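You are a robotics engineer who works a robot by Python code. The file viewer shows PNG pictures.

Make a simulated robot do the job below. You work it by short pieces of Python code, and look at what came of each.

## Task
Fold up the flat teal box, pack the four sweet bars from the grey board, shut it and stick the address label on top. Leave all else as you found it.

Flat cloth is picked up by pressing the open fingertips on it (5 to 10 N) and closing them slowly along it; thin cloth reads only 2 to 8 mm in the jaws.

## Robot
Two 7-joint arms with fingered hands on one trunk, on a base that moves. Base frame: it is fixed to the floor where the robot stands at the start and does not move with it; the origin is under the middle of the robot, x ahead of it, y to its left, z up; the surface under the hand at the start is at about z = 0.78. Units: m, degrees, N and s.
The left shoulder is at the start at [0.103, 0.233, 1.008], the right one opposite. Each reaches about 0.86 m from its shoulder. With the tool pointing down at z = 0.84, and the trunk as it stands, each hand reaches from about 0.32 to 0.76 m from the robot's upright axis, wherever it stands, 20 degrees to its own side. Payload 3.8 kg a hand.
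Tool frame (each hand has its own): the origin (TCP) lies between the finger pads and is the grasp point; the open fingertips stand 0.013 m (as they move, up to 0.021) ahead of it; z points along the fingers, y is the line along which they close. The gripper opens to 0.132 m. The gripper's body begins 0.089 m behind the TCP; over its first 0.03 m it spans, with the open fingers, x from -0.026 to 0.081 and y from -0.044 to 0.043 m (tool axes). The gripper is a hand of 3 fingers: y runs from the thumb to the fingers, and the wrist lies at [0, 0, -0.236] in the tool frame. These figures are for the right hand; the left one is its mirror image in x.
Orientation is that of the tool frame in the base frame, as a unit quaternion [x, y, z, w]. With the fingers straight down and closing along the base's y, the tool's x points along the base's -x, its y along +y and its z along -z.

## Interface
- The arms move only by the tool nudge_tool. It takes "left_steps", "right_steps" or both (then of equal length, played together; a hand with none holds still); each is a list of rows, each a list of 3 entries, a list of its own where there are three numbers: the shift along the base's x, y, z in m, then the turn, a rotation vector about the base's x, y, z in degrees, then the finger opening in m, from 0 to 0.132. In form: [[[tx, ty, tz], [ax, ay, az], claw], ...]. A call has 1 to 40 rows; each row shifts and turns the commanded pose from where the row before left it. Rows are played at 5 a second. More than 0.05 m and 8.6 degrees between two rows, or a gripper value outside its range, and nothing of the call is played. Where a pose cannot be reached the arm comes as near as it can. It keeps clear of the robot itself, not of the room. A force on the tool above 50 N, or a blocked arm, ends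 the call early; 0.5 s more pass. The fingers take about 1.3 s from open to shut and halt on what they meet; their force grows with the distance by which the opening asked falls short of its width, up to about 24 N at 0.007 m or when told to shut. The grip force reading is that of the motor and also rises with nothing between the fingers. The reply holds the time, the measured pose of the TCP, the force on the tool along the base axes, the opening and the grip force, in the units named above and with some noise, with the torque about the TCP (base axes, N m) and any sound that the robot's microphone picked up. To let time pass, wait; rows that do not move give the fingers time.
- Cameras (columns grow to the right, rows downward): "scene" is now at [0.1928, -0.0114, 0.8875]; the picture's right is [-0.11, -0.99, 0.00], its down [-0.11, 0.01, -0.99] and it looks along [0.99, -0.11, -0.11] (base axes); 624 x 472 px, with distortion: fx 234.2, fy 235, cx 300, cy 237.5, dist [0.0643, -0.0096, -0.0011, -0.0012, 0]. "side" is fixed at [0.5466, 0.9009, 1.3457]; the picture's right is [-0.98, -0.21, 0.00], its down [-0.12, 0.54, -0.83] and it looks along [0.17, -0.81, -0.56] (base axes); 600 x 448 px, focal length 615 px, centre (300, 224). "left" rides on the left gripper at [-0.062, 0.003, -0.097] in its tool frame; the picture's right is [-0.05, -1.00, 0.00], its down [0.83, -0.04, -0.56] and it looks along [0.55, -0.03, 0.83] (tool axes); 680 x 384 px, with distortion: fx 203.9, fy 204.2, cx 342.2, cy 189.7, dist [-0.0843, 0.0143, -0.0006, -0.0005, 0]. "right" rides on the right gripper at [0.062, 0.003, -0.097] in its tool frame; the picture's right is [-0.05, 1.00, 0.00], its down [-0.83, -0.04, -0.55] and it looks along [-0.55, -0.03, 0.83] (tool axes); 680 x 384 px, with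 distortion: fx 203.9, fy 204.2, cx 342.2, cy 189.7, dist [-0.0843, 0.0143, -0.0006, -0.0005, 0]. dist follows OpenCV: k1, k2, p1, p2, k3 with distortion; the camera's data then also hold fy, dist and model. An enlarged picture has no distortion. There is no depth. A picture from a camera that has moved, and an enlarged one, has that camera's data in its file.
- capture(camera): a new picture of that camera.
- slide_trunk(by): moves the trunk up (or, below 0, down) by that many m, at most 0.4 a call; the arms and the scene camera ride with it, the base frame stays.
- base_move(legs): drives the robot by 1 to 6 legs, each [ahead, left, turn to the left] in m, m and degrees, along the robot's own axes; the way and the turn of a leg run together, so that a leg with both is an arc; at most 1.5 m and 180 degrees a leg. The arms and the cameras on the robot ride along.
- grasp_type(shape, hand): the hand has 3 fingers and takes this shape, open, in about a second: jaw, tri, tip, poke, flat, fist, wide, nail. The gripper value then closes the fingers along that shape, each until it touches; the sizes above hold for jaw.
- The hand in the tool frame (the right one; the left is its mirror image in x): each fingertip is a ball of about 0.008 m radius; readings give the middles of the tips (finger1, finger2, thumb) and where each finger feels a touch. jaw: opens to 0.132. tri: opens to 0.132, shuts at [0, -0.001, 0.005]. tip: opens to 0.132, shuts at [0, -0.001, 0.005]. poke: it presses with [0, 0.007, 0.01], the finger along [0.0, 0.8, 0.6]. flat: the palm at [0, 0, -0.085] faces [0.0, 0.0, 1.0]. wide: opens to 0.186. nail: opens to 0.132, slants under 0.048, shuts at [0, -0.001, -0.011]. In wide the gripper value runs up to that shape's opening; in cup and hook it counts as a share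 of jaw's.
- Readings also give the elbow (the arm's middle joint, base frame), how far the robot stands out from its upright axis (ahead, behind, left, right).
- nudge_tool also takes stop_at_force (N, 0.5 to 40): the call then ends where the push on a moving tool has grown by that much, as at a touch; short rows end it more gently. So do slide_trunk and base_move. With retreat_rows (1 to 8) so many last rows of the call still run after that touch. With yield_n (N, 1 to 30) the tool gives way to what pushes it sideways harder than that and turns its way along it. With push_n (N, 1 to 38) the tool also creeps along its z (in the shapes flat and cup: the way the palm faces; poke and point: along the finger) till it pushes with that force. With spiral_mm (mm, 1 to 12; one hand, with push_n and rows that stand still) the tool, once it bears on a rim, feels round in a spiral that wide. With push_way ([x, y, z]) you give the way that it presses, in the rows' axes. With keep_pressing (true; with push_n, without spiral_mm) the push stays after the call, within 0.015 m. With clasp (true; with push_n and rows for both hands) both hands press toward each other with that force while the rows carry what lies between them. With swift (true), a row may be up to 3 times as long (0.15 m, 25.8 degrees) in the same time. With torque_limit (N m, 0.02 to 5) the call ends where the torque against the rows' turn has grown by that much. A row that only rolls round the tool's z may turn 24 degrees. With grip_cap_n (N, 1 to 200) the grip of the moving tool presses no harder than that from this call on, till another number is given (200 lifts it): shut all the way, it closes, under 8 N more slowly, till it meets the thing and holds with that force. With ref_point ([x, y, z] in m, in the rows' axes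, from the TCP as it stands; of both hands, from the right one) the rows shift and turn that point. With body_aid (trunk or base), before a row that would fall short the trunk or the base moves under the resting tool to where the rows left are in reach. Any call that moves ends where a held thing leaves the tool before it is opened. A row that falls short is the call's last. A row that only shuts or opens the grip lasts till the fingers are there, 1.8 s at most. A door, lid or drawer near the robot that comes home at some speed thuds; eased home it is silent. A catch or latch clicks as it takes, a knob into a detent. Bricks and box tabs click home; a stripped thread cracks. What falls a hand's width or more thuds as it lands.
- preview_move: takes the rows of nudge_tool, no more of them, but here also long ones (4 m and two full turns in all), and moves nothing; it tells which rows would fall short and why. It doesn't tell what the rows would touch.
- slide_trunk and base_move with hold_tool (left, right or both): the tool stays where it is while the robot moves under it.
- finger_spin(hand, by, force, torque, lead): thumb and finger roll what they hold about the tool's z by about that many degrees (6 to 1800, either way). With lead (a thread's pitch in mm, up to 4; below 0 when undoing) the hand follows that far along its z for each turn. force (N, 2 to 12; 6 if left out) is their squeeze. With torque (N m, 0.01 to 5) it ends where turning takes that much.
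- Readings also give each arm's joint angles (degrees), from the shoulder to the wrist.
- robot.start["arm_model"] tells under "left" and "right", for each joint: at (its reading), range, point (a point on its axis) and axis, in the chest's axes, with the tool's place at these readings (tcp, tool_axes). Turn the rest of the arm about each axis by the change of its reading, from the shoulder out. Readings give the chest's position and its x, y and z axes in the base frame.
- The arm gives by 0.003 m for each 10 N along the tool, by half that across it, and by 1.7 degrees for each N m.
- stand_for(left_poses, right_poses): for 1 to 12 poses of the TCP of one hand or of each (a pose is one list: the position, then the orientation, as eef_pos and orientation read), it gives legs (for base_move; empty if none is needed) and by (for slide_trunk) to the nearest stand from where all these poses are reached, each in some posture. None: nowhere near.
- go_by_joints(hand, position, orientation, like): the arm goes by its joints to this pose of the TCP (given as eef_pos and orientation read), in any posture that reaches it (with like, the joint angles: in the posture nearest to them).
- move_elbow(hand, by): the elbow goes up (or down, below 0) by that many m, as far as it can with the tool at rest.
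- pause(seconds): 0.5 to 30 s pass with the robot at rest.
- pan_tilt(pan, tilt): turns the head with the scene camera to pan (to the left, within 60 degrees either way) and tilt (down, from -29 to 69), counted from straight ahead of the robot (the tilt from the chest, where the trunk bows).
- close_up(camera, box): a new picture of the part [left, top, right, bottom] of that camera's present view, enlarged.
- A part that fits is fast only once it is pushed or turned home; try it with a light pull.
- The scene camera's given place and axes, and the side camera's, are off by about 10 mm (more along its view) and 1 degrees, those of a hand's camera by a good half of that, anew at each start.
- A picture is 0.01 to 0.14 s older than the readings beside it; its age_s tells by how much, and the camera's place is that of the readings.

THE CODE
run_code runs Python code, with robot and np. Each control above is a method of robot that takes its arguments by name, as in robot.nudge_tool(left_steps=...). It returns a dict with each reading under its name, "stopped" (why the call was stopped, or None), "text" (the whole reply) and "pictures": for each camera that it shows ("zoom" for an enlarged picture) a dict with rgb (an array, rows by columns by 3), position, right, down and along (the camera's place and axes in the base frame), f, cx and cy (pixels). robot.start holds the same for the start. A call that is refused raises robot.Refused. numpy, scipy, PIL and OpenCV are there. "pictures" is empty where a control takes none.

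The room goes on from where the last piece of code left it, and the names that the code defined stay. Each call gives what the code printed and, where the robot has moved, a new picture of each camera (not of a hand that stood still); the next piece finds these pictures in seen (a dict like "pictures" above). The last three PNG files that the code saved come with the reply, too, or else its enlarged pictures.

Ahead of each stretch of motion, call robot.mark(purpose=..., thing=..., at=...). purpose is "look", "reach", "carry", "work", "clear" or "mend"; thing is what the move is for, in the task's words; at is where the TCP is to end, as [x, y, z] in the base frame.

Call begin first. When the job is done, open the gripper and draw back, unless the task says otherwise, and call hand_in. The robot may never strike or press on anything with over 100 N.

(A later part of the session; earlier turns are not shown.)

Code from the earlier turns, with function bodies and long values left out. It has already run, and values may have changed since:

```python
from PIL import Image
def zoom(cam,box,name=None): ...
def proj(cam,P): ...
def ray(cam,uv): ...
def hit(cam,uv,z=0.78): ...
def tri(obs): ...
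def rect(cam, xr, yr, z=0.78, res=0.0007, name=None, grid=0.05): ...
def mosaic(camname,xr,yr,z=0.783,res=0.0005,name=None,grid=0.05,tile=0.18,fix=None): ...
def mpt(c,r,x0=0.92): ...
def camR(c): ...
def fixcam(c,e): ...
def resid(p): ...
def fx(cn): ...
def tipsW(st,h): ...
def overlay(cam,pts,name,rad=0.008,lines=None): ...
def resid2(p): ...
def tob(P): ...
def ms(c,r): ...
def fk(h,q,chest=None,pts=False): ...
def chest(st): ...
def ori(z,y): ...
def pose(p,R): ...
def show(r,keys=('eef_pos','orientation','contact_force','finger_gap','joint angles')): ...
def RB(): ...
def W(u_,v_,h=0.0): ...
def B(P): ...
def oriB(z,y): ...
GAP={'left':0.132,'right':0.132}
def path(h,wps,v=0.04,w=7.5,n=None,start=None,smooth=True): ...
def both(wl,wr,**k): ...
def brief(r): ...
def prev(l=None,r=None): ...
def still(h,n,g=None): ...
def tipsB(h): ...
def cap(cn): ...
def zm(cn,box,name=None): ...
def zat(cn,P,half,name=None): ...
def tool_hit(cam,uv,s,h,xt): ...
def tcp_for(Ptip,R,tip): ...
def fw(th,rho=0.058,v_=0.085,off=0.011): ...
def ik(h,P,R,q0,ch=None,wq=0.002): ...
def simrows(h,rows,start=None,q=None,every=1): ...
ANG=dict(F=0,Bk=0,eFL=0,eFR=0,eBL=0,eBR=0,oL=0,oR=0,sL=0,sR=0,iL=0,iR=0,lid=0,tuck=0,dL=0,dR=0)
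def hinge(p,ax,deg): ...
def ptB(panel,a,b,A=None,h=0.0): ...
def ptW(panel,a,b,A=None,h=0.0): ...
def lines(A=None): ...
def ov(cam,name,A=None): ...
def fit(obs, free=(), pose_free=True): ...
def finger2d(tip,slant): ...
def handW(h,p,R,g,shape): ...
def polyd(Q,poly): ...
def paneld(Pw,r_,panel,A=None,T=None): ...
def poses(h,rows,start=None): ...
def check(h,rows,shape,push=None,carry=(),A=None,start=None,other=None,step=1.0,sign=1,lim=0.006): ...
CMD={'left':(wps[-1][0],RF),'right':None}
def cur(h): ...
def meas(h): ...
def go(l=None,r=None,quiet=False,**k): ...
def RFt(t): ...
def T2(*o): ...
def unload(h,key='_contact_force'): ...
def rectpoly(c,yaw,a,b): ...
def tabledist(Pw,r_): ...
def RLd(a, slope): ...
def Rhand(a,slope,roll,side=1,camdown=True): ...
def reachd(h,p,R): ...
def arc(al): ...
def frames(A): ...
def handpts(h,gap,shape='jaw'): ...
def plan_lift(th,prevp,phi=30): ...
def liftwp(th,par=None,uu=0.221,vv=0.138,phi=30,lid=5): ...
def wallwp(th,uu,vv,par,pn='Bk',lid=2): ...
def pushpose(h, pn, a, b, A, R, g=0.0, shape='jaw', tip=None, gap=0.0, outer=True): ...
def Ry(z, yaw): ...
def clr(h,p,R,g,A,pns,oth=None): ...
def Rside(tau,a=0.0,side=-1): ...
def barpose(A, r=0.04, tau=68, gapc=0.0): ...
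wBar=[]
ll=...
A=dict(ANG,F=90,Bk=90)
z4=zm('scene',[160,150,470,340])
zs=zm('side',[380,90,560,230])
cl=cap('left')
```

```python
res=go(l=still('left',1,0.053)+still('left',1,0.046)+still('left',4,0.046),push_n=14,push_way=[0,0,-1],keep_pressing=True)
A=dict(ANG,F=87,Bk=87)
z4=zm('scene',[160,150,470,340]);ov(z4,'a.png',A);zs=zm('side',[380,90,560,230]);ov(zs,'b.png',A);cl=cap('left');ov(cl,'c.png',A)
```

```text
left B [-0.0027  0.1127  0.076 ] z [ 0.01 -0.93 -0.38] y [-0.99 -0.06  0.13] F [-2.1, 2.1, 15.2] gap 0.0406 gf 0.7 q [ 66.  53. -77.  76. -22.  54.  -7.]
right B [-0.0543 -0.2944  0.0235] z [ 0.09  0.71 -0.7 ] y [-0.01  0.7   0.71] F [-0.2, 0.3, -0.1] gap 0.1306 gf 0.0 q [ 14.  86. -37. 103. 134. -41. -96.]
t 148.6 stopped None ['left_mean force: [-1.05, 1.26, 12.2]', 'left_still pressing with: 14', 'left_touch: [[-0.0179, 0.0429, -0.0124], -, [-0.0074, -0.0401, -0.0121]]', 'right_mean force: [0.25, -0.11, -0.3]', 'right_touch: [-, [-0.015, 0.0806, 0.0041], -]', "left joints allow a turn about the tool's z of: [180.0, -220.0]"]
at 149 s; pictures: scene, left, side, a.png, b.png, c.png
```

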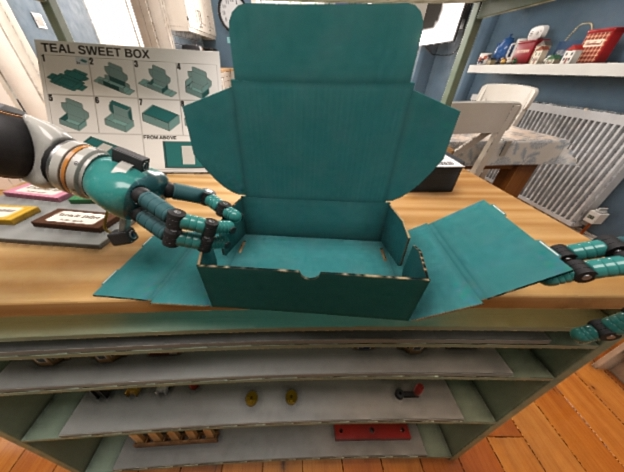

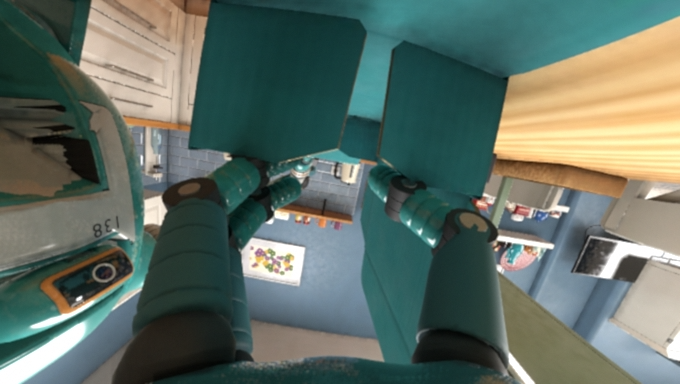

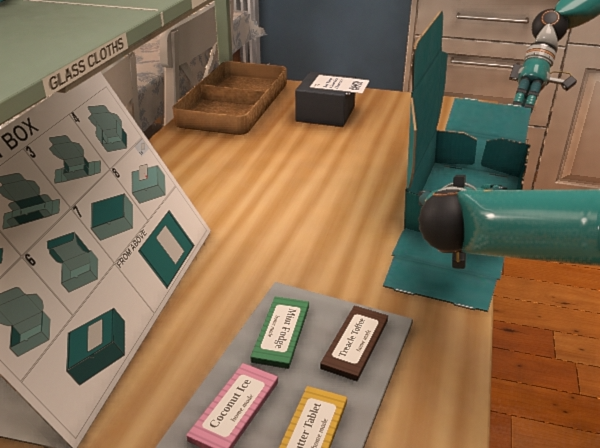

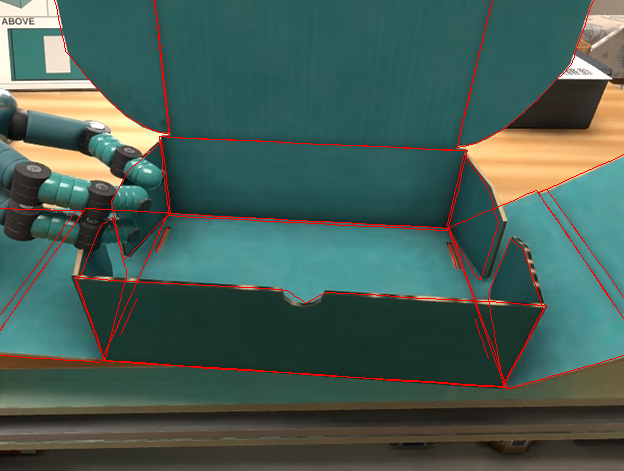

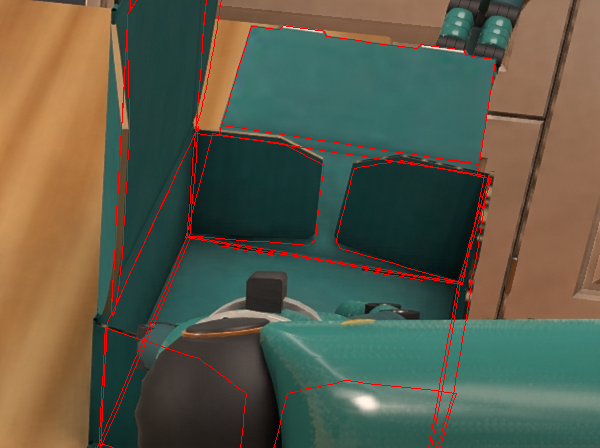

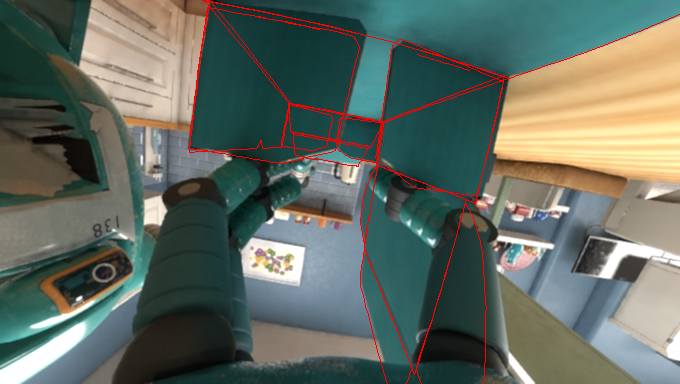

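```python
ANG.update(F=87,Bk=87,eBR=86,eFR=84,eBL=80)
othL=handW('left',*meas('left'),'jaw')
def sidepose(h,o,phi,tau,a,u0,b,g,sg=-1):
    n_='R' if sg<0 else 'L';A=dict(ANG);A['o'+n_]=o;A['s'+n_]=phi/2;A['i'+n_]=phi/2
    if o>80: A['eB'+n_]=A['eF'+n_]=90
    R=Rside(tau,a,sg);p,w_=pushpose(h,'i'+n_,u0,sg*b,A,R,g=g,tip=(1 if sg<0 else 2))
    return p,R,g,A,w_
SP=[(45,3,46,0.1,-0.044,0.258,0.128),(60,5,41,0.08,-0.036,0.258,0.12),(75,6,34,0.05,-0.022,0.258,0.11),(89,8,28,0.02,-0.005,0.258,0.10),(91,30,22,0,0.005,0.258,0.095),(91,60,15,0,0.008,0.258,0.09),(91,90,8,0,0.008,0.257,0.09),(91,115,2,0,0.008,0.255,0.088),(91,138,-3,0,0.008,0.252,0.08),(91,156,-5,0,0.008,0.25,0.066)]
wP=[]
for s_ in SP:
    p,R,g,A,w_=sidepose('right',*s_);wP.append((p,R,g))
    print(s_[:2],B(p).round(3),w_,clr('right',p,R,g,A,('oR','sR','F','Bk','lid','dR','base'),othL))
r1=path('right',wP[:7],v=0.015)
simrows('right',r1+path('right',wP[7:],start=wP[6],v=0.012),every=4);
```

```text
(45, 3) [-0.056 -0.277  0.04 ] f+d(-0.068,-0.256) {'oR': 52, 'sR': 45, 'F': 95, 'Bk': 154, 'lid': 160, 'dR': 135, 'base': 124, 'tab': 28, 'oth': 308, 'reach': 0.415}
(60, 5) [-0.048 -0.25   0.072] f+d(-0.060,-0.256) {'oR': 52, 'sR': 46, 'F': 79, 'Bk': 136, 'lid': 137, 'dR': 115, 'base': 125, 'tab': 29, 'oth': 281, 'reach': 0.39}
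(75, 6) [-0.034 -0.217  0.097] f+d(-0.046,-0.257) {'oR': 53, 'sR': 47, 'F': 70, 'Bk': 116, 'lid': 109, 'dR': 97, 'base': 125, 'tab': 53, 'oth': 249, 'reach': 0.38}
(89, 8) [-0.017 -0.181  0.112] f+d(-0.029,-0.258) {'oR': 54, 'sR': 47, 'F': 74, 'Bk': 98, 'lid': 82, 'dR': 80, 'base': 126, 'tab': 74, 'oth': 216, 'reach': 0.389}
(91, 30) [-0.007 -0.153  0.115] f+d(-0.019,-0.258) {'oR': 54, 'sR': 48, 'F': 78, 'Bk': 87, 'lid': 70, 'dR': 53, 'base': 112, 'tab': 84, 'oth': 188, 'reach': 0.401}
(91, 60) [-0.004 -0.127  0.105] f+d(-0.016,-0.258) {'oR': 47, 'sR': 47, 'F': 69, 'Bk': 75, 'lid': 59, 'dR': 45, 'base': 93, 'tab': 80, 'oth': 160, 'reach': 0.41}
(91, 90) [-0.004 -0.115  0.083] f+d(-0.016,-0.257) {'oR': 35, 'sR': 35, 'F': 58, 'Bk': 66, 'lid': 46, 'dR': 44, 'base': 75, 'tab': 65, 'oth': 146, 'reach': 0.422}
(91, 115) [-0.004 -0.116  0.065] f+d(-0.016,-0.255) {'oR': 36, 'sR': 36, 'F': 56, 'Bk': 64, 'lid': 43, 'dR': 43, 'base': 52, 'tab': 52, 'oth': 137, 'reach': 0.432}
(91, 138) [-0.004 -0.122  0.051] f+d(-0.016,-0.252) {'oR': 36, 'sR': 32, 'F': 54, 'Bk': 62, 'lid': 42, 'dR': 42, 'base': 34, 'tab': 37, 'oth': 139, 'reach': 0.44}
(91, 156) [-0.004 -0.072  0.065] thd(-0.004,-0.208) {'oR': -3, 'sR': -7, 'F': 55, 'Bk': 63, 'lid': 43, 'dR': 61, 'base': 47, 'tab': 50, 'oth': 92, 'reach': 0.46}
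1 [ 15.  87. -37. 106. 133. -40. -93.] 0.0 0.0 [ 0.07 -0.56  1.14] [ 0.31 -0.48  0.98]
5 [ 22.  88. -34. 115. 115. -44. -67.] 0.0 0.0 [ 0.08 -0.56  1.15] [ 0.33 -0.43  1.04]
9 [ 36.  77. -32. 117.  96. -63. -42.] 0.0 0.0 [ 0.14 -0.54  1.11] [ 0.37 -0.36  1.09]
13 [ 50.  61. -36. 113.  83. -84. -28.] 0.0 0.0 [ 0.21 -0.48  1.07] [ 0.42 -0.27  1.12]
17 [ 56.  47. -43. 107.  68. -99. -21.] 0.0 0.0 [ 0.26 -0.42  1.04] [ 0.43 -0.18  1.09]
21 [  61.   44.  -52.  104.   65. -101.  -18.] 0.0 0.0 [ 0.28 -0.4   1.05] [ 0.44 -0.14  1.07]
24 [  68.   39.  -57.   99.   68. -101.  -13.] 0.0 0.0 [ 0.31 -0.36  1.06] [ 0.44 -0.1   1.08]
at 149 s; pictures: none, as the robot has not moved
```

```python
robot.mark(purpose='work',thing='flat teal box (right side wall)',at=list(map(float,wP[6][0])))
res=go(r=r1+still('right',2,wP[6][2]))
A=dict(ANG,oR=91,sR=45,iR=45,eBR=90,eFR=90)
z4=zm('scene',[280,130,500,340]);ov(z4,'a.png',A);zs=zm('side',[380,70,580,230]);ov(zs,'b.png',A);cr=cap('right');ov(cr,'c.png',A)
```

```text
left B [-0.0045  0.1137  0.0736] z [ 0.01 -0.93 -0.38] y [-0.99 -0.06  0.13] F [-4.6, 2.7, 13.9] gap 0.041 gf 0.3 q [ 65.  52. -77.  75. -22.  55.  -8.]
right B [-0.002  -0.1149  0.0854] z [ 0.    0.15 -0.99] y [0.   0.99 0.15] F [-0.4, 0.5, 2.0] gap 0.093 gf 0.0 q [ 69.  59. -63. 109.  81. -79. -17.]
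t 152.7 stopped None ['left_mean force: [-3.41, 1.68, 12.75]', 'left_still pressing with: 14', 'left_touch: [[-0.018, 0.0455, -0.0147], -, [-0.0069, -0.0394, -0.0115]]', 'right_mean force: [-0.33, 0.3, 1.7]', 'right_touch: [[0.0126, 0.0572, 0.014], -, -]', "right joints allow a turn about the tool's z of: [190.0, -150.0]"]
at 153 s; pictures: scene, right, side, a.png, b.png, c.png
```

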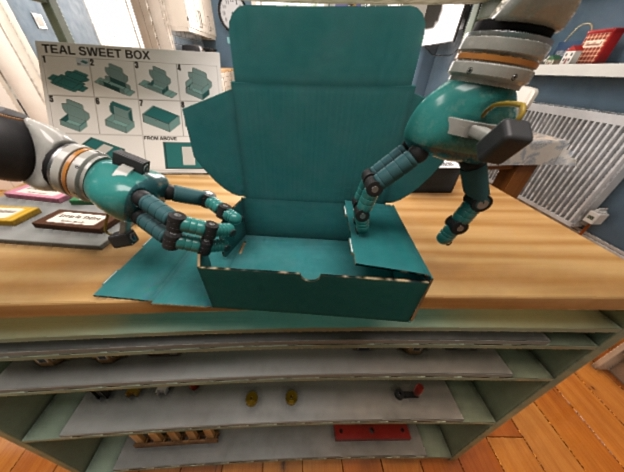

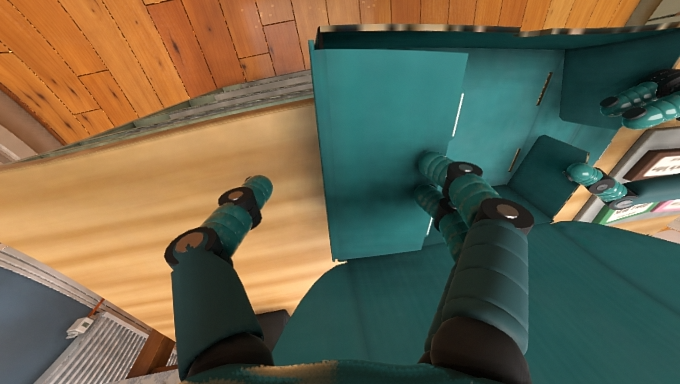

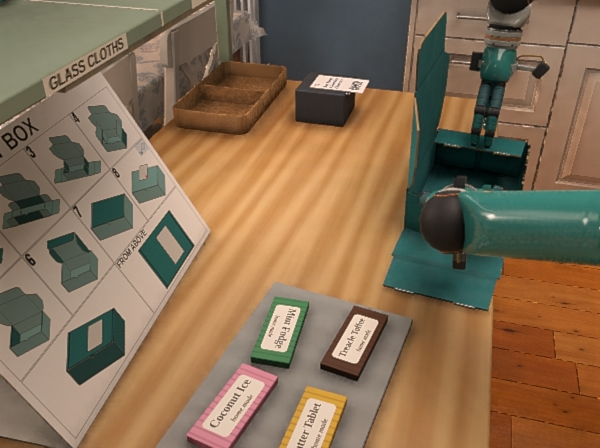

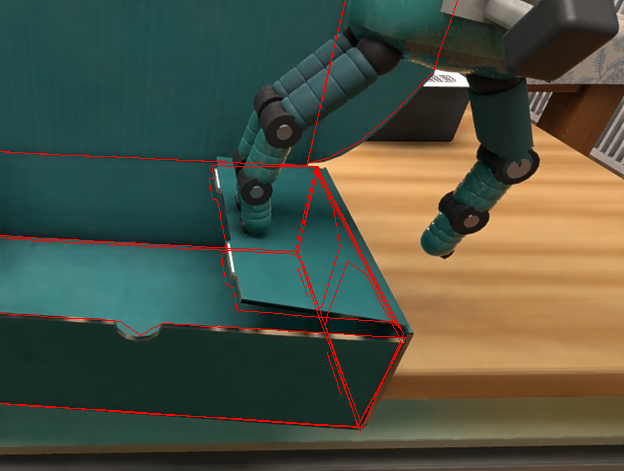

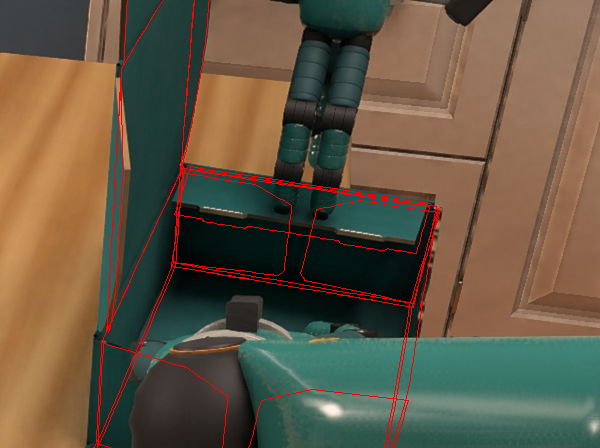

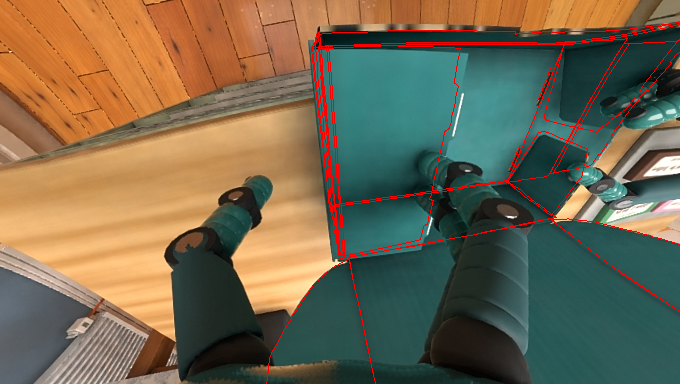

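```python
def clamp_wp(phi,b,sg=-1,u0=0.0,extra=0.002,tau=0):
    n_='R' if sg<0 else 'L';A=dict(ANG);A['o'+n_]=90;A['s'+n_]=phi/2;A['i'+n_]=phi/2
    t=ptB('i'+n_,u0,sg*b,A,h=-0.012);vo=sg*(0.1335+extra)
    g=abs(vo-t[1])-0.016
    return (W(u0,(vo+t[1])/2,t[2]+0.005),Rside(tau,0,sg),float(max(g,0))),A
wQ=[]
for phi,b,ex,tau in[(113,0.255,0.018,4),(135,0.253,0.005,0),(152,0.251,0.001,0),(166,0.249,0.0,0),(176,0.248,0.0,0)]:
    w_,A=clamp_wp(phi,b,u0=-0.002,extra=ex,tau=tau);wQ.append(w_);print(phi,B(w_[0]).round(3),round(w_[2],3),clr('right',*w_,A,('iR','oR','sR','F','Bk','lid','dR','base'),othL))
r2=path('right',wQ[:4],v=0.008)
robot.mark(purpose='work',thing='flat teal box (right inner wall, tabs into the slots)',at=list(map(float,wQ[-1][0])))
res=go(r=r2+still('right',2,wQ[3][2]),grip_cap_n=20)
A=dict(ANG,oR=90,sR=83,iR=83,eBR=90,eFR=90)
z4=zm('scene',[320,160,480,330]);ov(z4,'a.png',A);zs=zm('side',[410,110,550,215]);ov(zs,'b.png',A);cr=cap('right');ov(cr,'c.png',A)
```

```text
113 [-0.002 -0.108  0.069] 0.071 {'iR': 3, 'oR': 18, 'sR': 19, 'F': 58, 'Bk': 62, 'lid': 41, 'dR': 41, 'base': 58, 'tab': 55, 'oth': 135, 'reach': 0.42}
135 [-0.002 -0.106  0.051] 0.049 {'iR': 0, 'oR': 4, 'sR': 6, 'F': 57, 'Bk': 61, 'lid': 40, 'dR': 40, 'base': 37, 'tab': 40, 'oth': 133, 'reach': 0.43}
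152 [-0.002 -0.109  0.04 ] 0.034 {'iR': 0, 'oR': 2, 'sR': 12, 'F': 56, 'Bk': 60, 'lid': 39, 'dR': 40, 'base': 26, 'tab': 29, 'oth': 139, 'reach': 0.432}
166 [-0.002 -0.114  0.035] 0.023 {'iR': 0, 'oR': 1, 'sR': 15, 'F': 55, 'Bk': 59, 'lid': 39, 'dR': 39, 'base': 21, 'tab': 24, 'oth': 148, 'reach': 0.432}
176 [-0.002 -0.118  0.032] 0.015 {'iR': 0, 'oR': 1, 'sR': 17, 'F': 55, 'Bk': 59, 'lid': 39, 'dR': 39, 'base': 18, 'tab': 21, 'oth': 155, 'reach': 0.431}
left B [-0.0013  0.1134  0.0737] z [ 0.01 -0.93 -0.38] y [-0.99 -0.06  0.13] F [-2.2, 1.9, 11.8] gap 0.0418 gf 0.4 q [ 66.  53. -77.  76. -22.  54.  -7.]
right B [-0.0016 -0.1142  0.0355] z [ 0.  0. -1.] y [0.01 1.   0.  ] F [0.0, 2.5, 1.0] gap 0.0378 gf 4.7 q [ 71.  52. -70. 104.  75. -82. -15.]
t 155.1 stopped None ['left_mean force: [-3.8, 2.09, 14.28]', 'left_still pressing with: 14', 'left_touch: [[-0.0185, 0.0469, -0.0173], -, [-0.0077, -0.0411, -0.0114]]', 'right_mean force: [0.26, 2.29, 0.88]', 'right_touch: [[0.0124, 0.0229, 0.0084], [-0.0106, 0.0229, 0.0085], -]', "right joints allow a turn about the tool's z of: [200.0, -160.0]"]
at 155 s; pictures: scene, right, side, a.png, b.png, c.png
```

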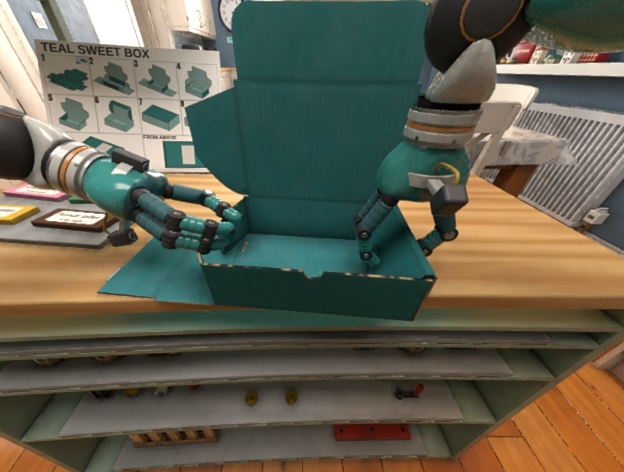

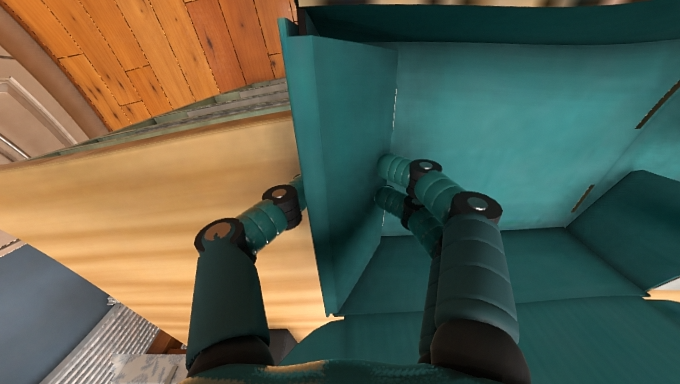

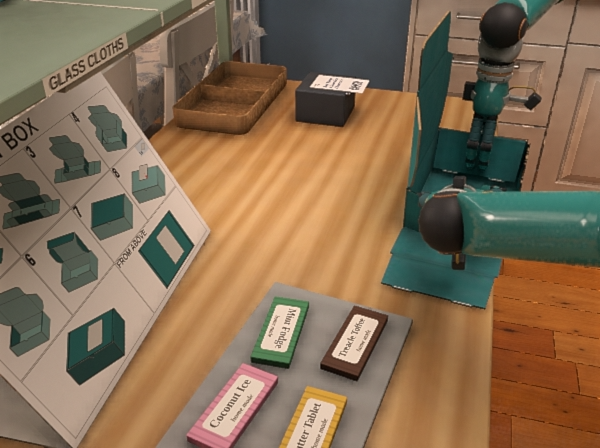

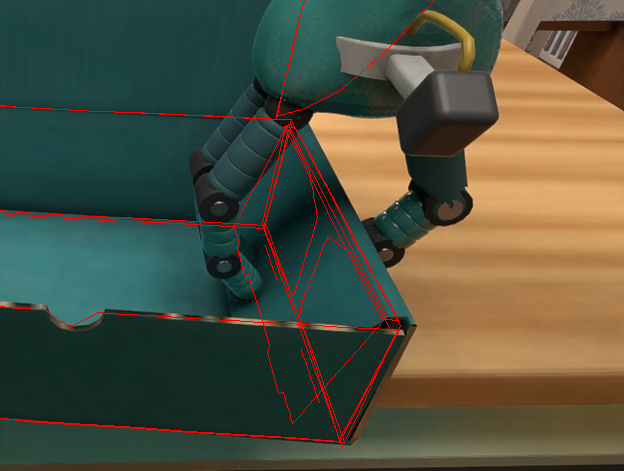

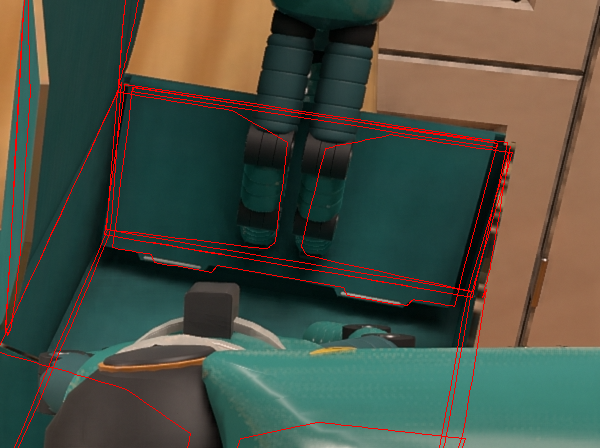

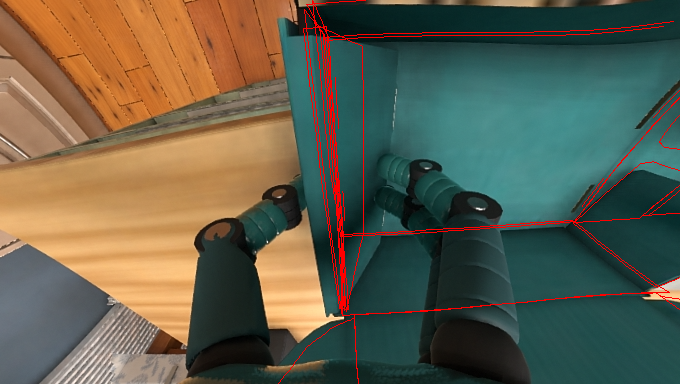

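```python
r3=path('right',[(W(-0.002,-0.118,0.033),wQ[-1][1],0.012)],n=2)+[[list(RB().apply([0,-0.002,-0.001])),[0,0,0],0.004],[list(RB().apply([0,-0.001,0])),[0,0,0],0.0]]+still('right',3,0.0)
res=go(r=r3)
print(res['right_fingertips'])
A=dict(ANG,oR=90,sR=90,iR=90,eBR=90,eFR=90)
z4=zm('scene',[320,160,480,330],'a.png');zs=zm('side',[410,110,550,215],'b.png');cr=zm('right',[200,0,500,330],'c.png')
```

```text
left B [-0.0012  0.1131  0.0735] z [ 0.01 -0.93 -0.38] y [-0.99 -0.06  0.13] F [-1.6, 0.8, 12.9] gap 0.0418 gf 0.2 q [ 66.  52. -77.  76. -22.  54.  -7.]
right B [-0.0009 -0.1206  0.0345] z [ 0.    0.01 -1.  ] y [0.   1.   0.01] F [0.9, 2.4, 0.3] gap 0.0222 gf 17.3 q [ 70.  53. -70. 104.  75. -82. -15.]
t 157.1 stopped None ['left_mean force: [-2.03, 1.53, 13.94]', 'left_still pressing with: 14', 'left_touch: [[-0.0174, 0.0464, -0.017], -, [-0.0071, -0.0406, -0.0115]]', 'right_mean force: [0.84, 2.65, 0.03]', 'right_touch: [[0.0118, 0.0153, 0.0064], [-0.0118, 0.0153, 0.0074], [-0.0003, -0.0092, 0.0029]]', "right joints allow a turn about the tool's z of: [200.0, -160.0]"]
[[0.012, 0.0198, 0.0052], [-0.012, 0.0202, 0.0045], [0.0, -0.0147, 0.0031]]
at 157 s; pictures: scene, right, side, a.png, b.png, c.png
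```

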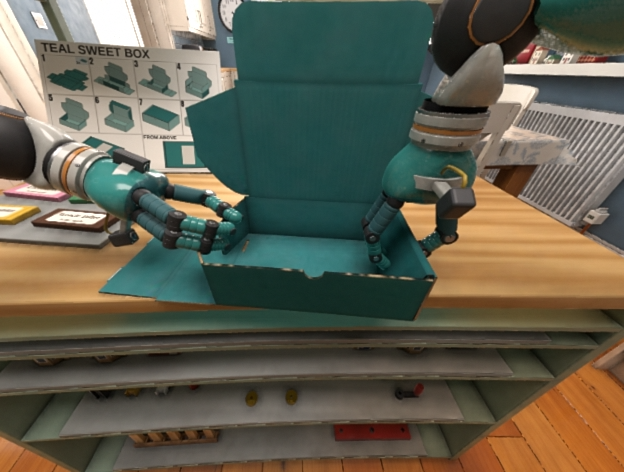

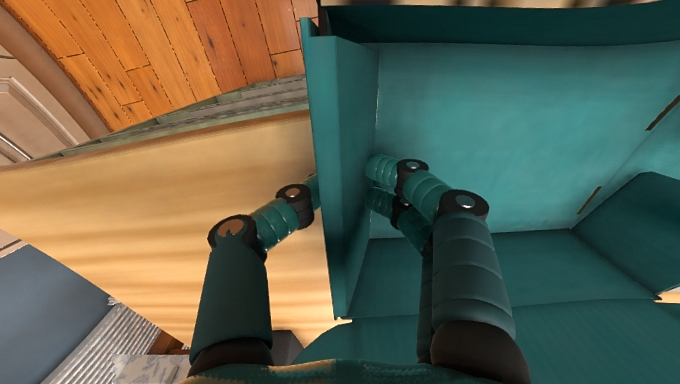

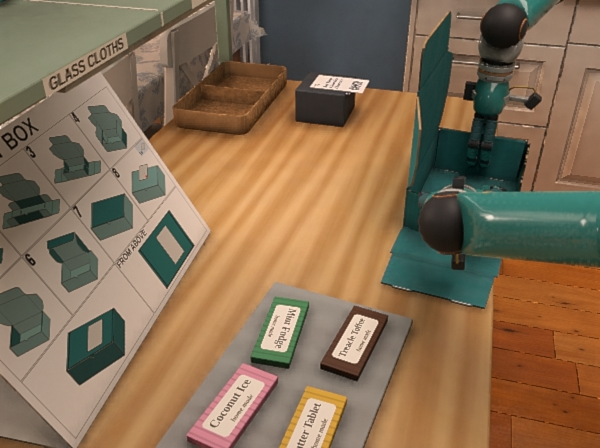

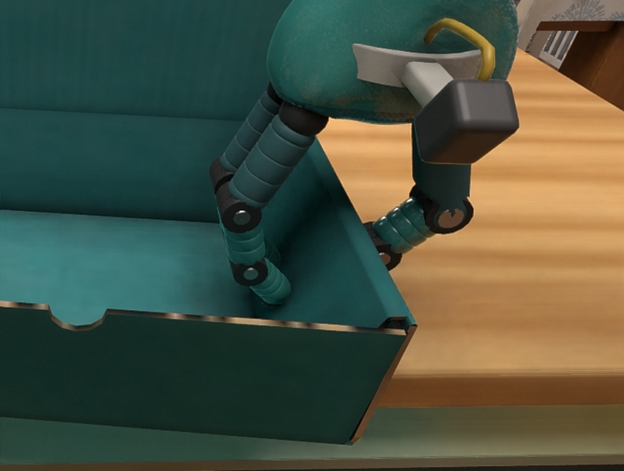

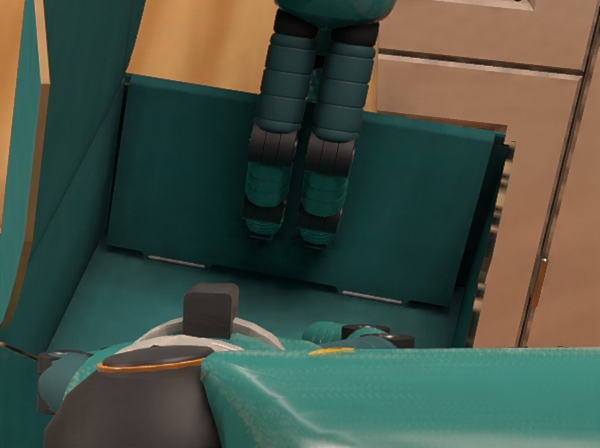

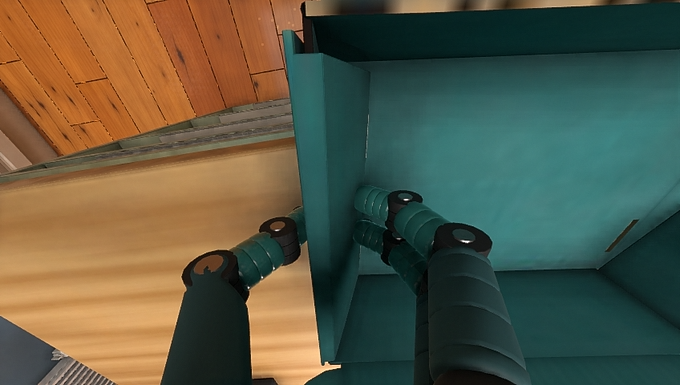

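```python
ua=RB().apply([1,0,0])
r4=[[[0,0,0.0007],list(ua*3.5),0.0]]*3+still('right',3,0.0)
res=go(r=r4,grip_cap_n=24)
print(res['right_fingertips'])
z4=zm('scene',[320,160,480,330],'a.png');zs=zm('side',[410,110,550,215],'b.png');cr=zm('right',[200,0,500,330],'c.png')
```

```text
right off target by [-0.7 -2.8  1.6]
left B [-0.002   0.1136  0.072 ] z [ 0.01 -0.93 -0.38] y [-0.99 -0.06  0.13] F [-2.8, 2.2, 14.7] gap 0.0417 gf 0.2 q [ 65.  52. -77.  75. -22.  54.  -8.]
right B [-0.0027 -0.1238  0.0357] z [ 0.    0.19 -0.98] y [0.   0.98 0.19] F [-1.4, -5.1, 0.4] gap 0.014 gf 23.4 q [ 65.  59. -65. 107.  77. -72. -20.]
t 158.5 stopped None ['left_mean force: [-2.35, 2.55, 12.23]', 'left_still pressing with: 14', 'left_touch: [[-0.0175, 0.0469, -0.0191], -, [-0.0067, -0.0408, -0.0113]]', 'right_mean force: [-1.38, -4.45, 0.18]', 'right_touch: [[0.0127, 0.006, 0.0031], [-0.0106, 0.0061, 0.0021], [0.0001, -0.0026, 0.0025]]', "right joints allow a turn about the tool's z of: [210.0, -150.0]"]
[[0.0122, 0.0121, 0.0039], [-0.0123, 0.012, 0.0042], [-0.0001, -0.0088, 0.0017]]
at 159 s; pictures: scene, right, side, a.png, b.png, c.png
```

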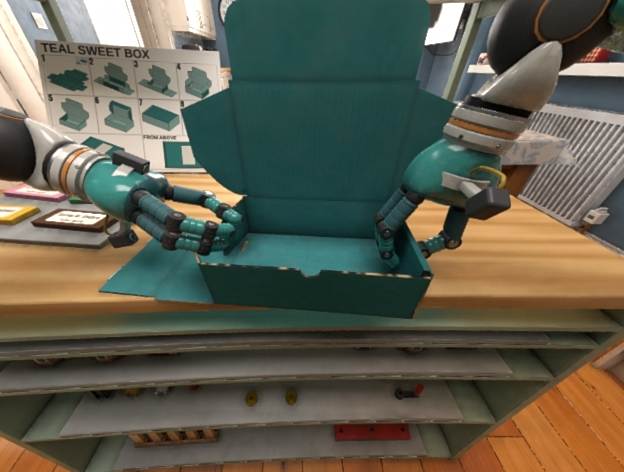

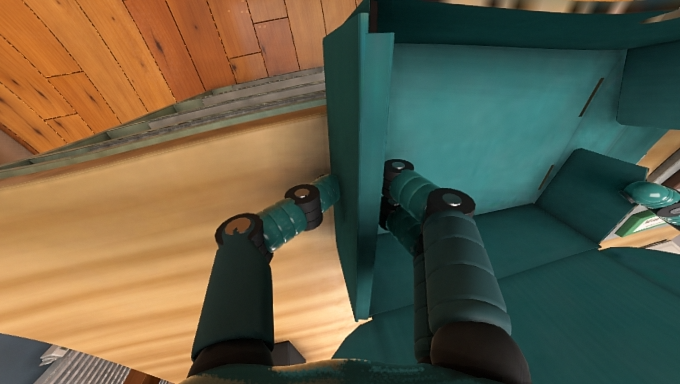

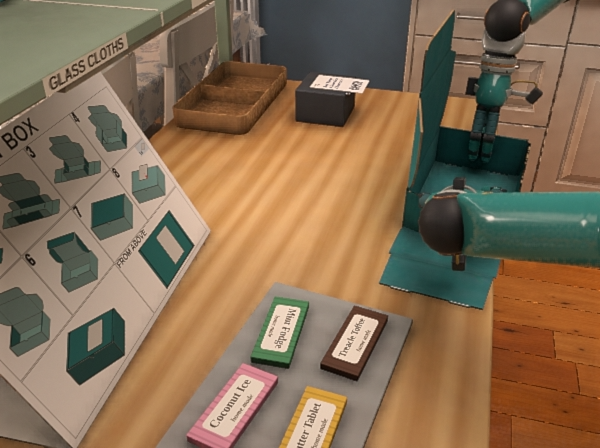

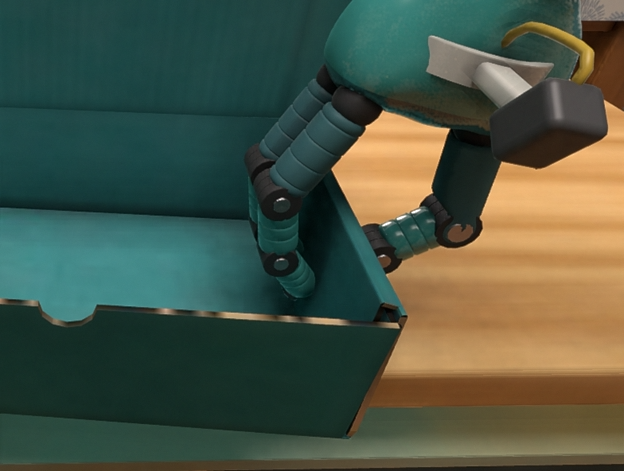

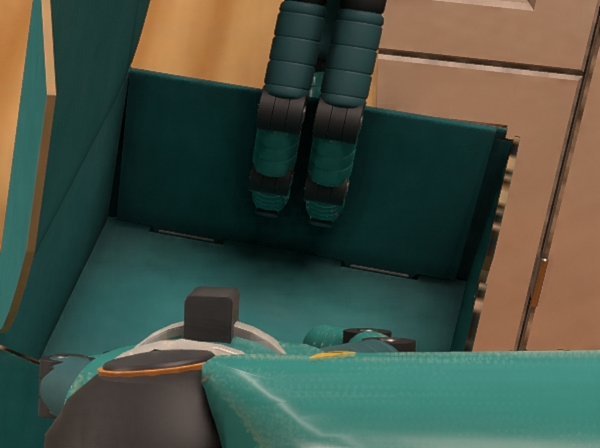

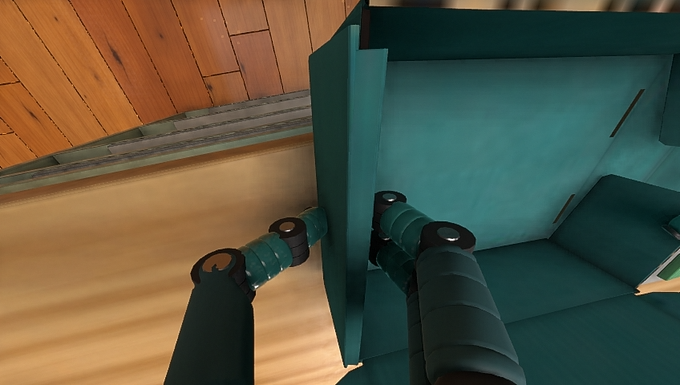

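```python
r5=[[list(RB().apply([0,-0.0004,-0.0009])),list(ua*-4.5),0.0]]*5+still('right',2,0.0)
res=go(r=r5)
print(res['right_fingertips'])
z4=zm('scene',[320,160,480,330],'a.png');zs=zm('side',[410,110,550,215],'b.png');cr=zm('right',[200,0,500,330],'c.png')
```

```text
left B [-0.0022  0.1138  0.0718] z [ 0.01 -0.93 -0.38] y [-0.99 -0.07  0.13] F [-2.4, 1.8, 14.6] gap 0.0418 gf 0.7 q [ 65.  52. -77.  75. -22.  55.  -7.]
right B [-0.0009 -0.124   0.0321] z [ 0.   -0.2  -0.98] y [ 0.    0.98 -0.2 ] F [0.0, 1.4, 2.6] gap 0.0108 gf 23.9 q [ 75.  46. -74. 100.  73. -92. -11.]
t 160.2 stopped None ['left_mean force: [-2.24, 1.9, 13.93]', 'left_still pressing with: 14', 'left_touch: [[-0.0178, 0.0481, -0.0202], -, [-0.0067, -0.0416, -0.0108]]', 'right_mean force: [-0.71, 0.65, 3.58]', 'right_touch: [[0.0125, 0.006, 0.0048], [-0.0107, 0.0058, 0.0051], [0.0003, -0.0058, 0.0013]]', "right joints allow a turn about the tool's z of: [190.0, -160.0]"]
[[0.0116, 0.0105, 0.004], [-0.0122, 0.011, 0.0042], [0.0002, -0.0104, 0.0033]]
at 160 s; pictures: scene, right, side, a.png, b.png, c.png
```

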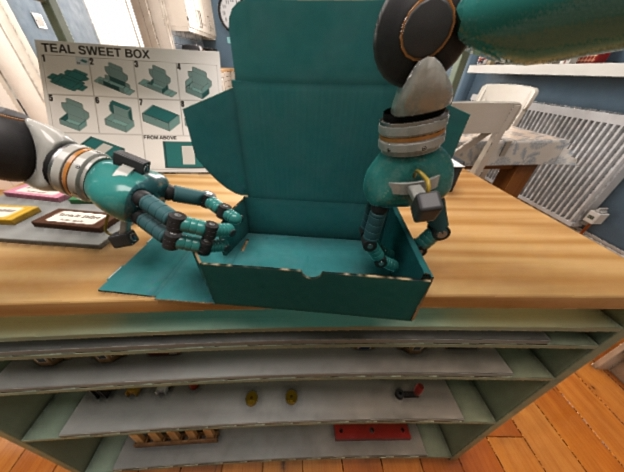

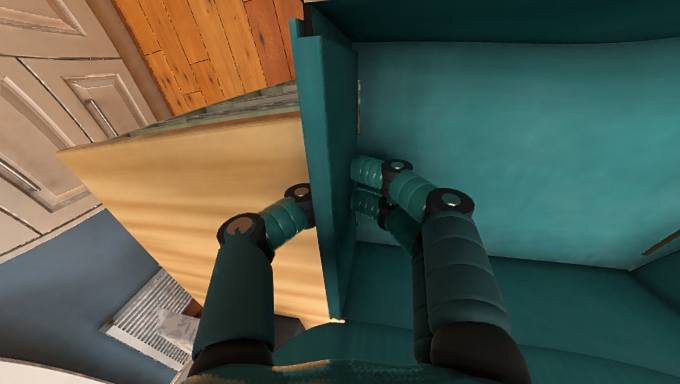

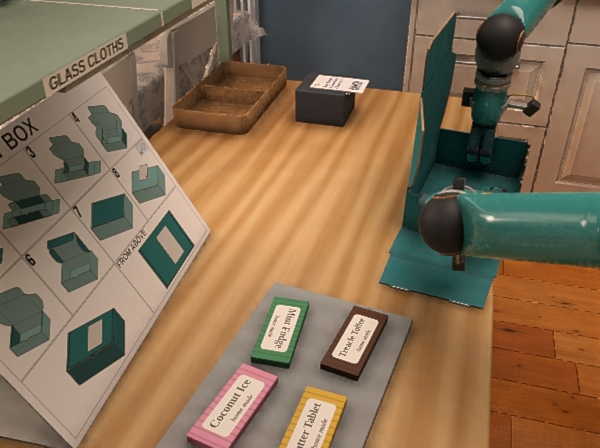

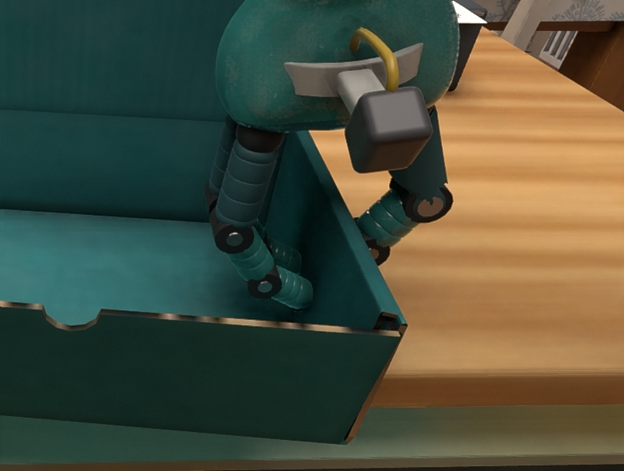

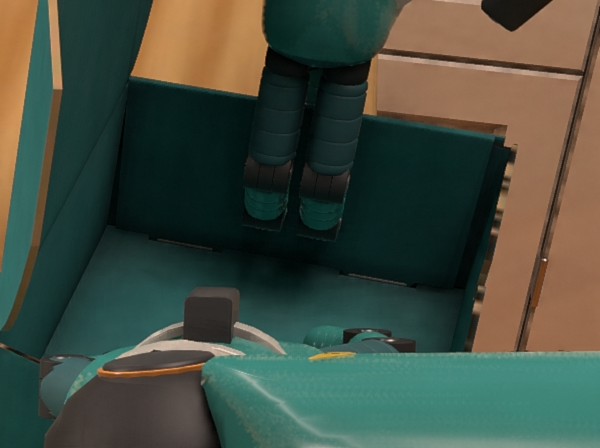

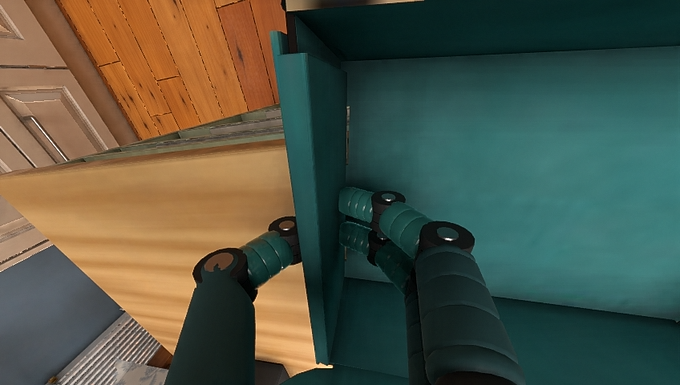

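```python
print(res['text'])
zs=zm('side',[435,150,525,190],'a.png');cr=zm('right',[280,0,400,150],'b.png');z4=zm('scene',[395,250,445,295],'c.png')
```

```text
time: 160.2
left_eef_pos: [0.4713, 0.0674, 0.8548]
left_orientation: [0.588, -0.586, 0.334, 0.447]
left_contact_force: [-2.4, 1.8, 14.6]
left_mean force: [-2.24, 1.9, 13.93]
left_still pressing with: 14
left_ft_torque: [0.27, 0.01, 0.05]
left_finger_gap: 0.0418
left_grasp_force: 0.7
left_shape: jaw
left_fingertips: [[-0.0116, 0.0305, 0.0051], [0.0121, 0.0299, 0.0062], [-0.0004, -0.0284, 0.0035]]
left_touch: [[-0.0178, 0.0481, -0.0202], -, [-0.0067, -0.0416, -0.0108]]
left_joint angles: [65.4, 52.3, -76.8, 75.2, -22.0, 54.6, -7.4]
left_elbow: [0.2765, 0.4264, 1.075]
right_eef_pos: [0.4355, -0.1677, 0.8151]
right_orientation: [0.08, 0.992, -0.098, -0.007]
right_contact_force: [0.0, 1.4, 2.6]
right_mean force: [-0.71, 0.65, 3.58]
right_ft_torque: [0.11, -0.06, -0.02]
right_finger_gap: 0.0108
right_grasp_force: 23.9
right_shape: jaw
right_fingertips: [[0.0116, 0.0105, 0.004], [-0.0122, 0.011, 0.0042], [0.0002, -0.0104, 0.0033]]
right_touch: [[0.0125, 0.006, 0.0048], [-0.0107, 0.0058, 0.0051], [0.0003, -0.0058, 0.0013]]
right_joint angles: [74.9, 46.1, -74.1, 99.5, 72.7, -91.7, -11.4]
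right_elbow: [0.3123, -0.3839, 1.1022]
right joints allow a turn about the tool's z of: [190.0, -160.0]
trunk travel left (down, up): [-0.47, 0.012]
robot x, y, heading: [0.0009, 0.0011, -0.1]
stands out: [0.552, 0.28, 0.497, 0.448]
chest position: [-0.0087, 0.0009, 1.1741]
chest axes: [[0.9841, 0.0001, -0.1777], [-0.0001, 1.0, -0.0001], [0.1777, 0.0001, 0.9841]]
head pan, tilt: [-5.1, 36.0]
at 160 s; pictures: a.png, b.png, c.png
```

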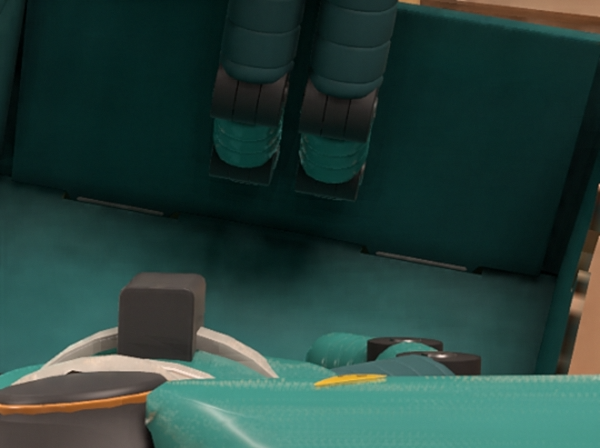

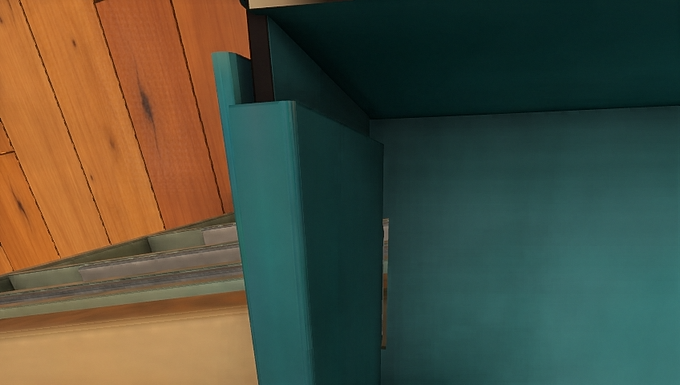

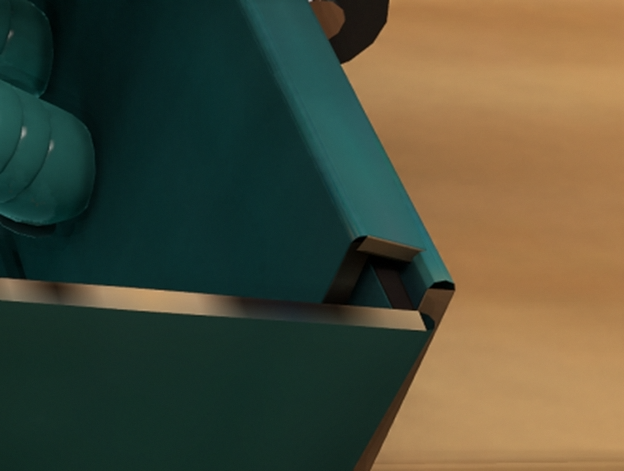

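```python
res=go(r=[[[0,0,-0.001],list(ua*-3),0.0]]*2+still('right',5,0.0),push_n=20,push_way=[0,0,-1])
zs=zm('side',[435,150,525,190],'a.png');z4=zm('scene',[395,250,445,295],'c.png')
```

```text
right off target by [0.7 2.5 3. ]
left B [-0.0026  0.114   0.0718] z [ 0.01 -0.93 -0.38] y [-0.99 -0.06  0.13] F [-1.2, 2.1, 14.4] gap 0.0422 gf 0.7 q [ 65.  52. -77.  75. -22.  55.  -8.]
right B [-0.0013 -0.1205  0.0306] z [ 0.   -0.3  -0.95] y [ 0.    0.95 -0.3 ] F [-0.7, 2.7, 20.1] gap 0.0131 gf 23.7 q [ 77.  42. -76.  96.  72. -96. -10.]
t 161.8 stopped None ['left_mean force: [-1.14, 1.41, 14.94]', 'left_still pressing with: 14', 'left_touch: [[-0.0178, 0.0472, -0.021], -, [-0.007, -0.0406, -0.0108]]', 'right_mean force: [-0.68, 1.49, 19.4]', 'right_touch: [[0.0124, 0.0043, 0.0032], [-0.0107, 0.0041, 0.0029], [0.0008, -0.0063, 0.0015]]', "right joints allow a turn about the tool's z of: [190.0, -160.0]"]
at 162 s; pictures: scene, right, side, a.png, c.png
```

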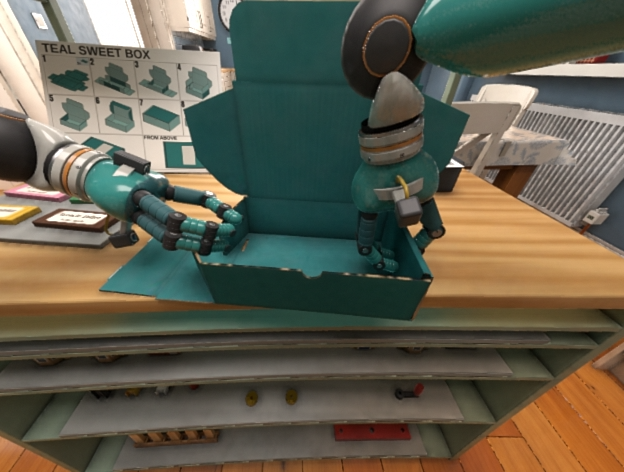

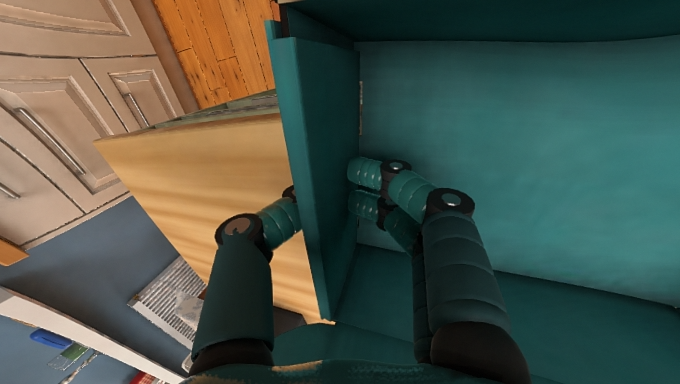

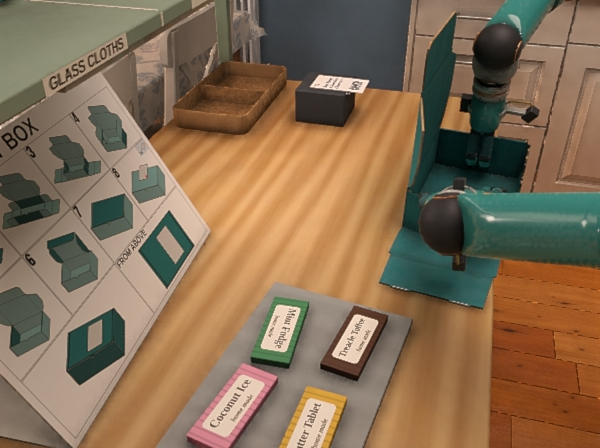

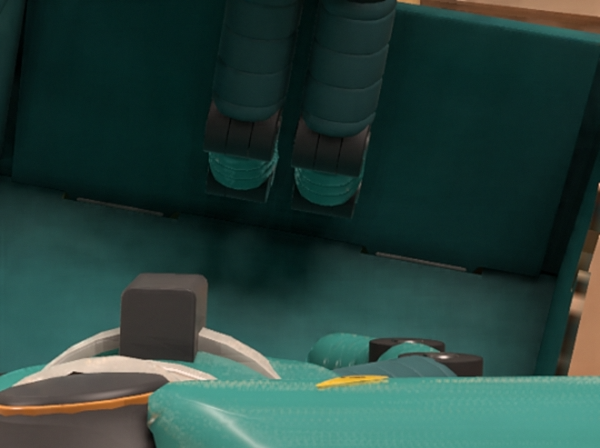

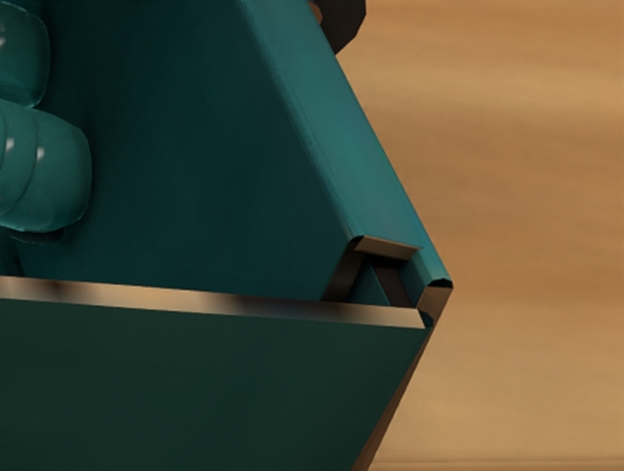

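```python
ANG.update(oR=90,sR=85,iR=95,eBR=90,eFR=90,F=87,Bk=89)
z4=zm('scene',[180,180,450,330],'a.png');cl=cap('left');Image.fromarray(cl['rgb']).save('b.png');zs=zm('side',[380,100,560,320],'c.png')
```

```text
at 162 s; pictures: a.png, b.png, c.png
```

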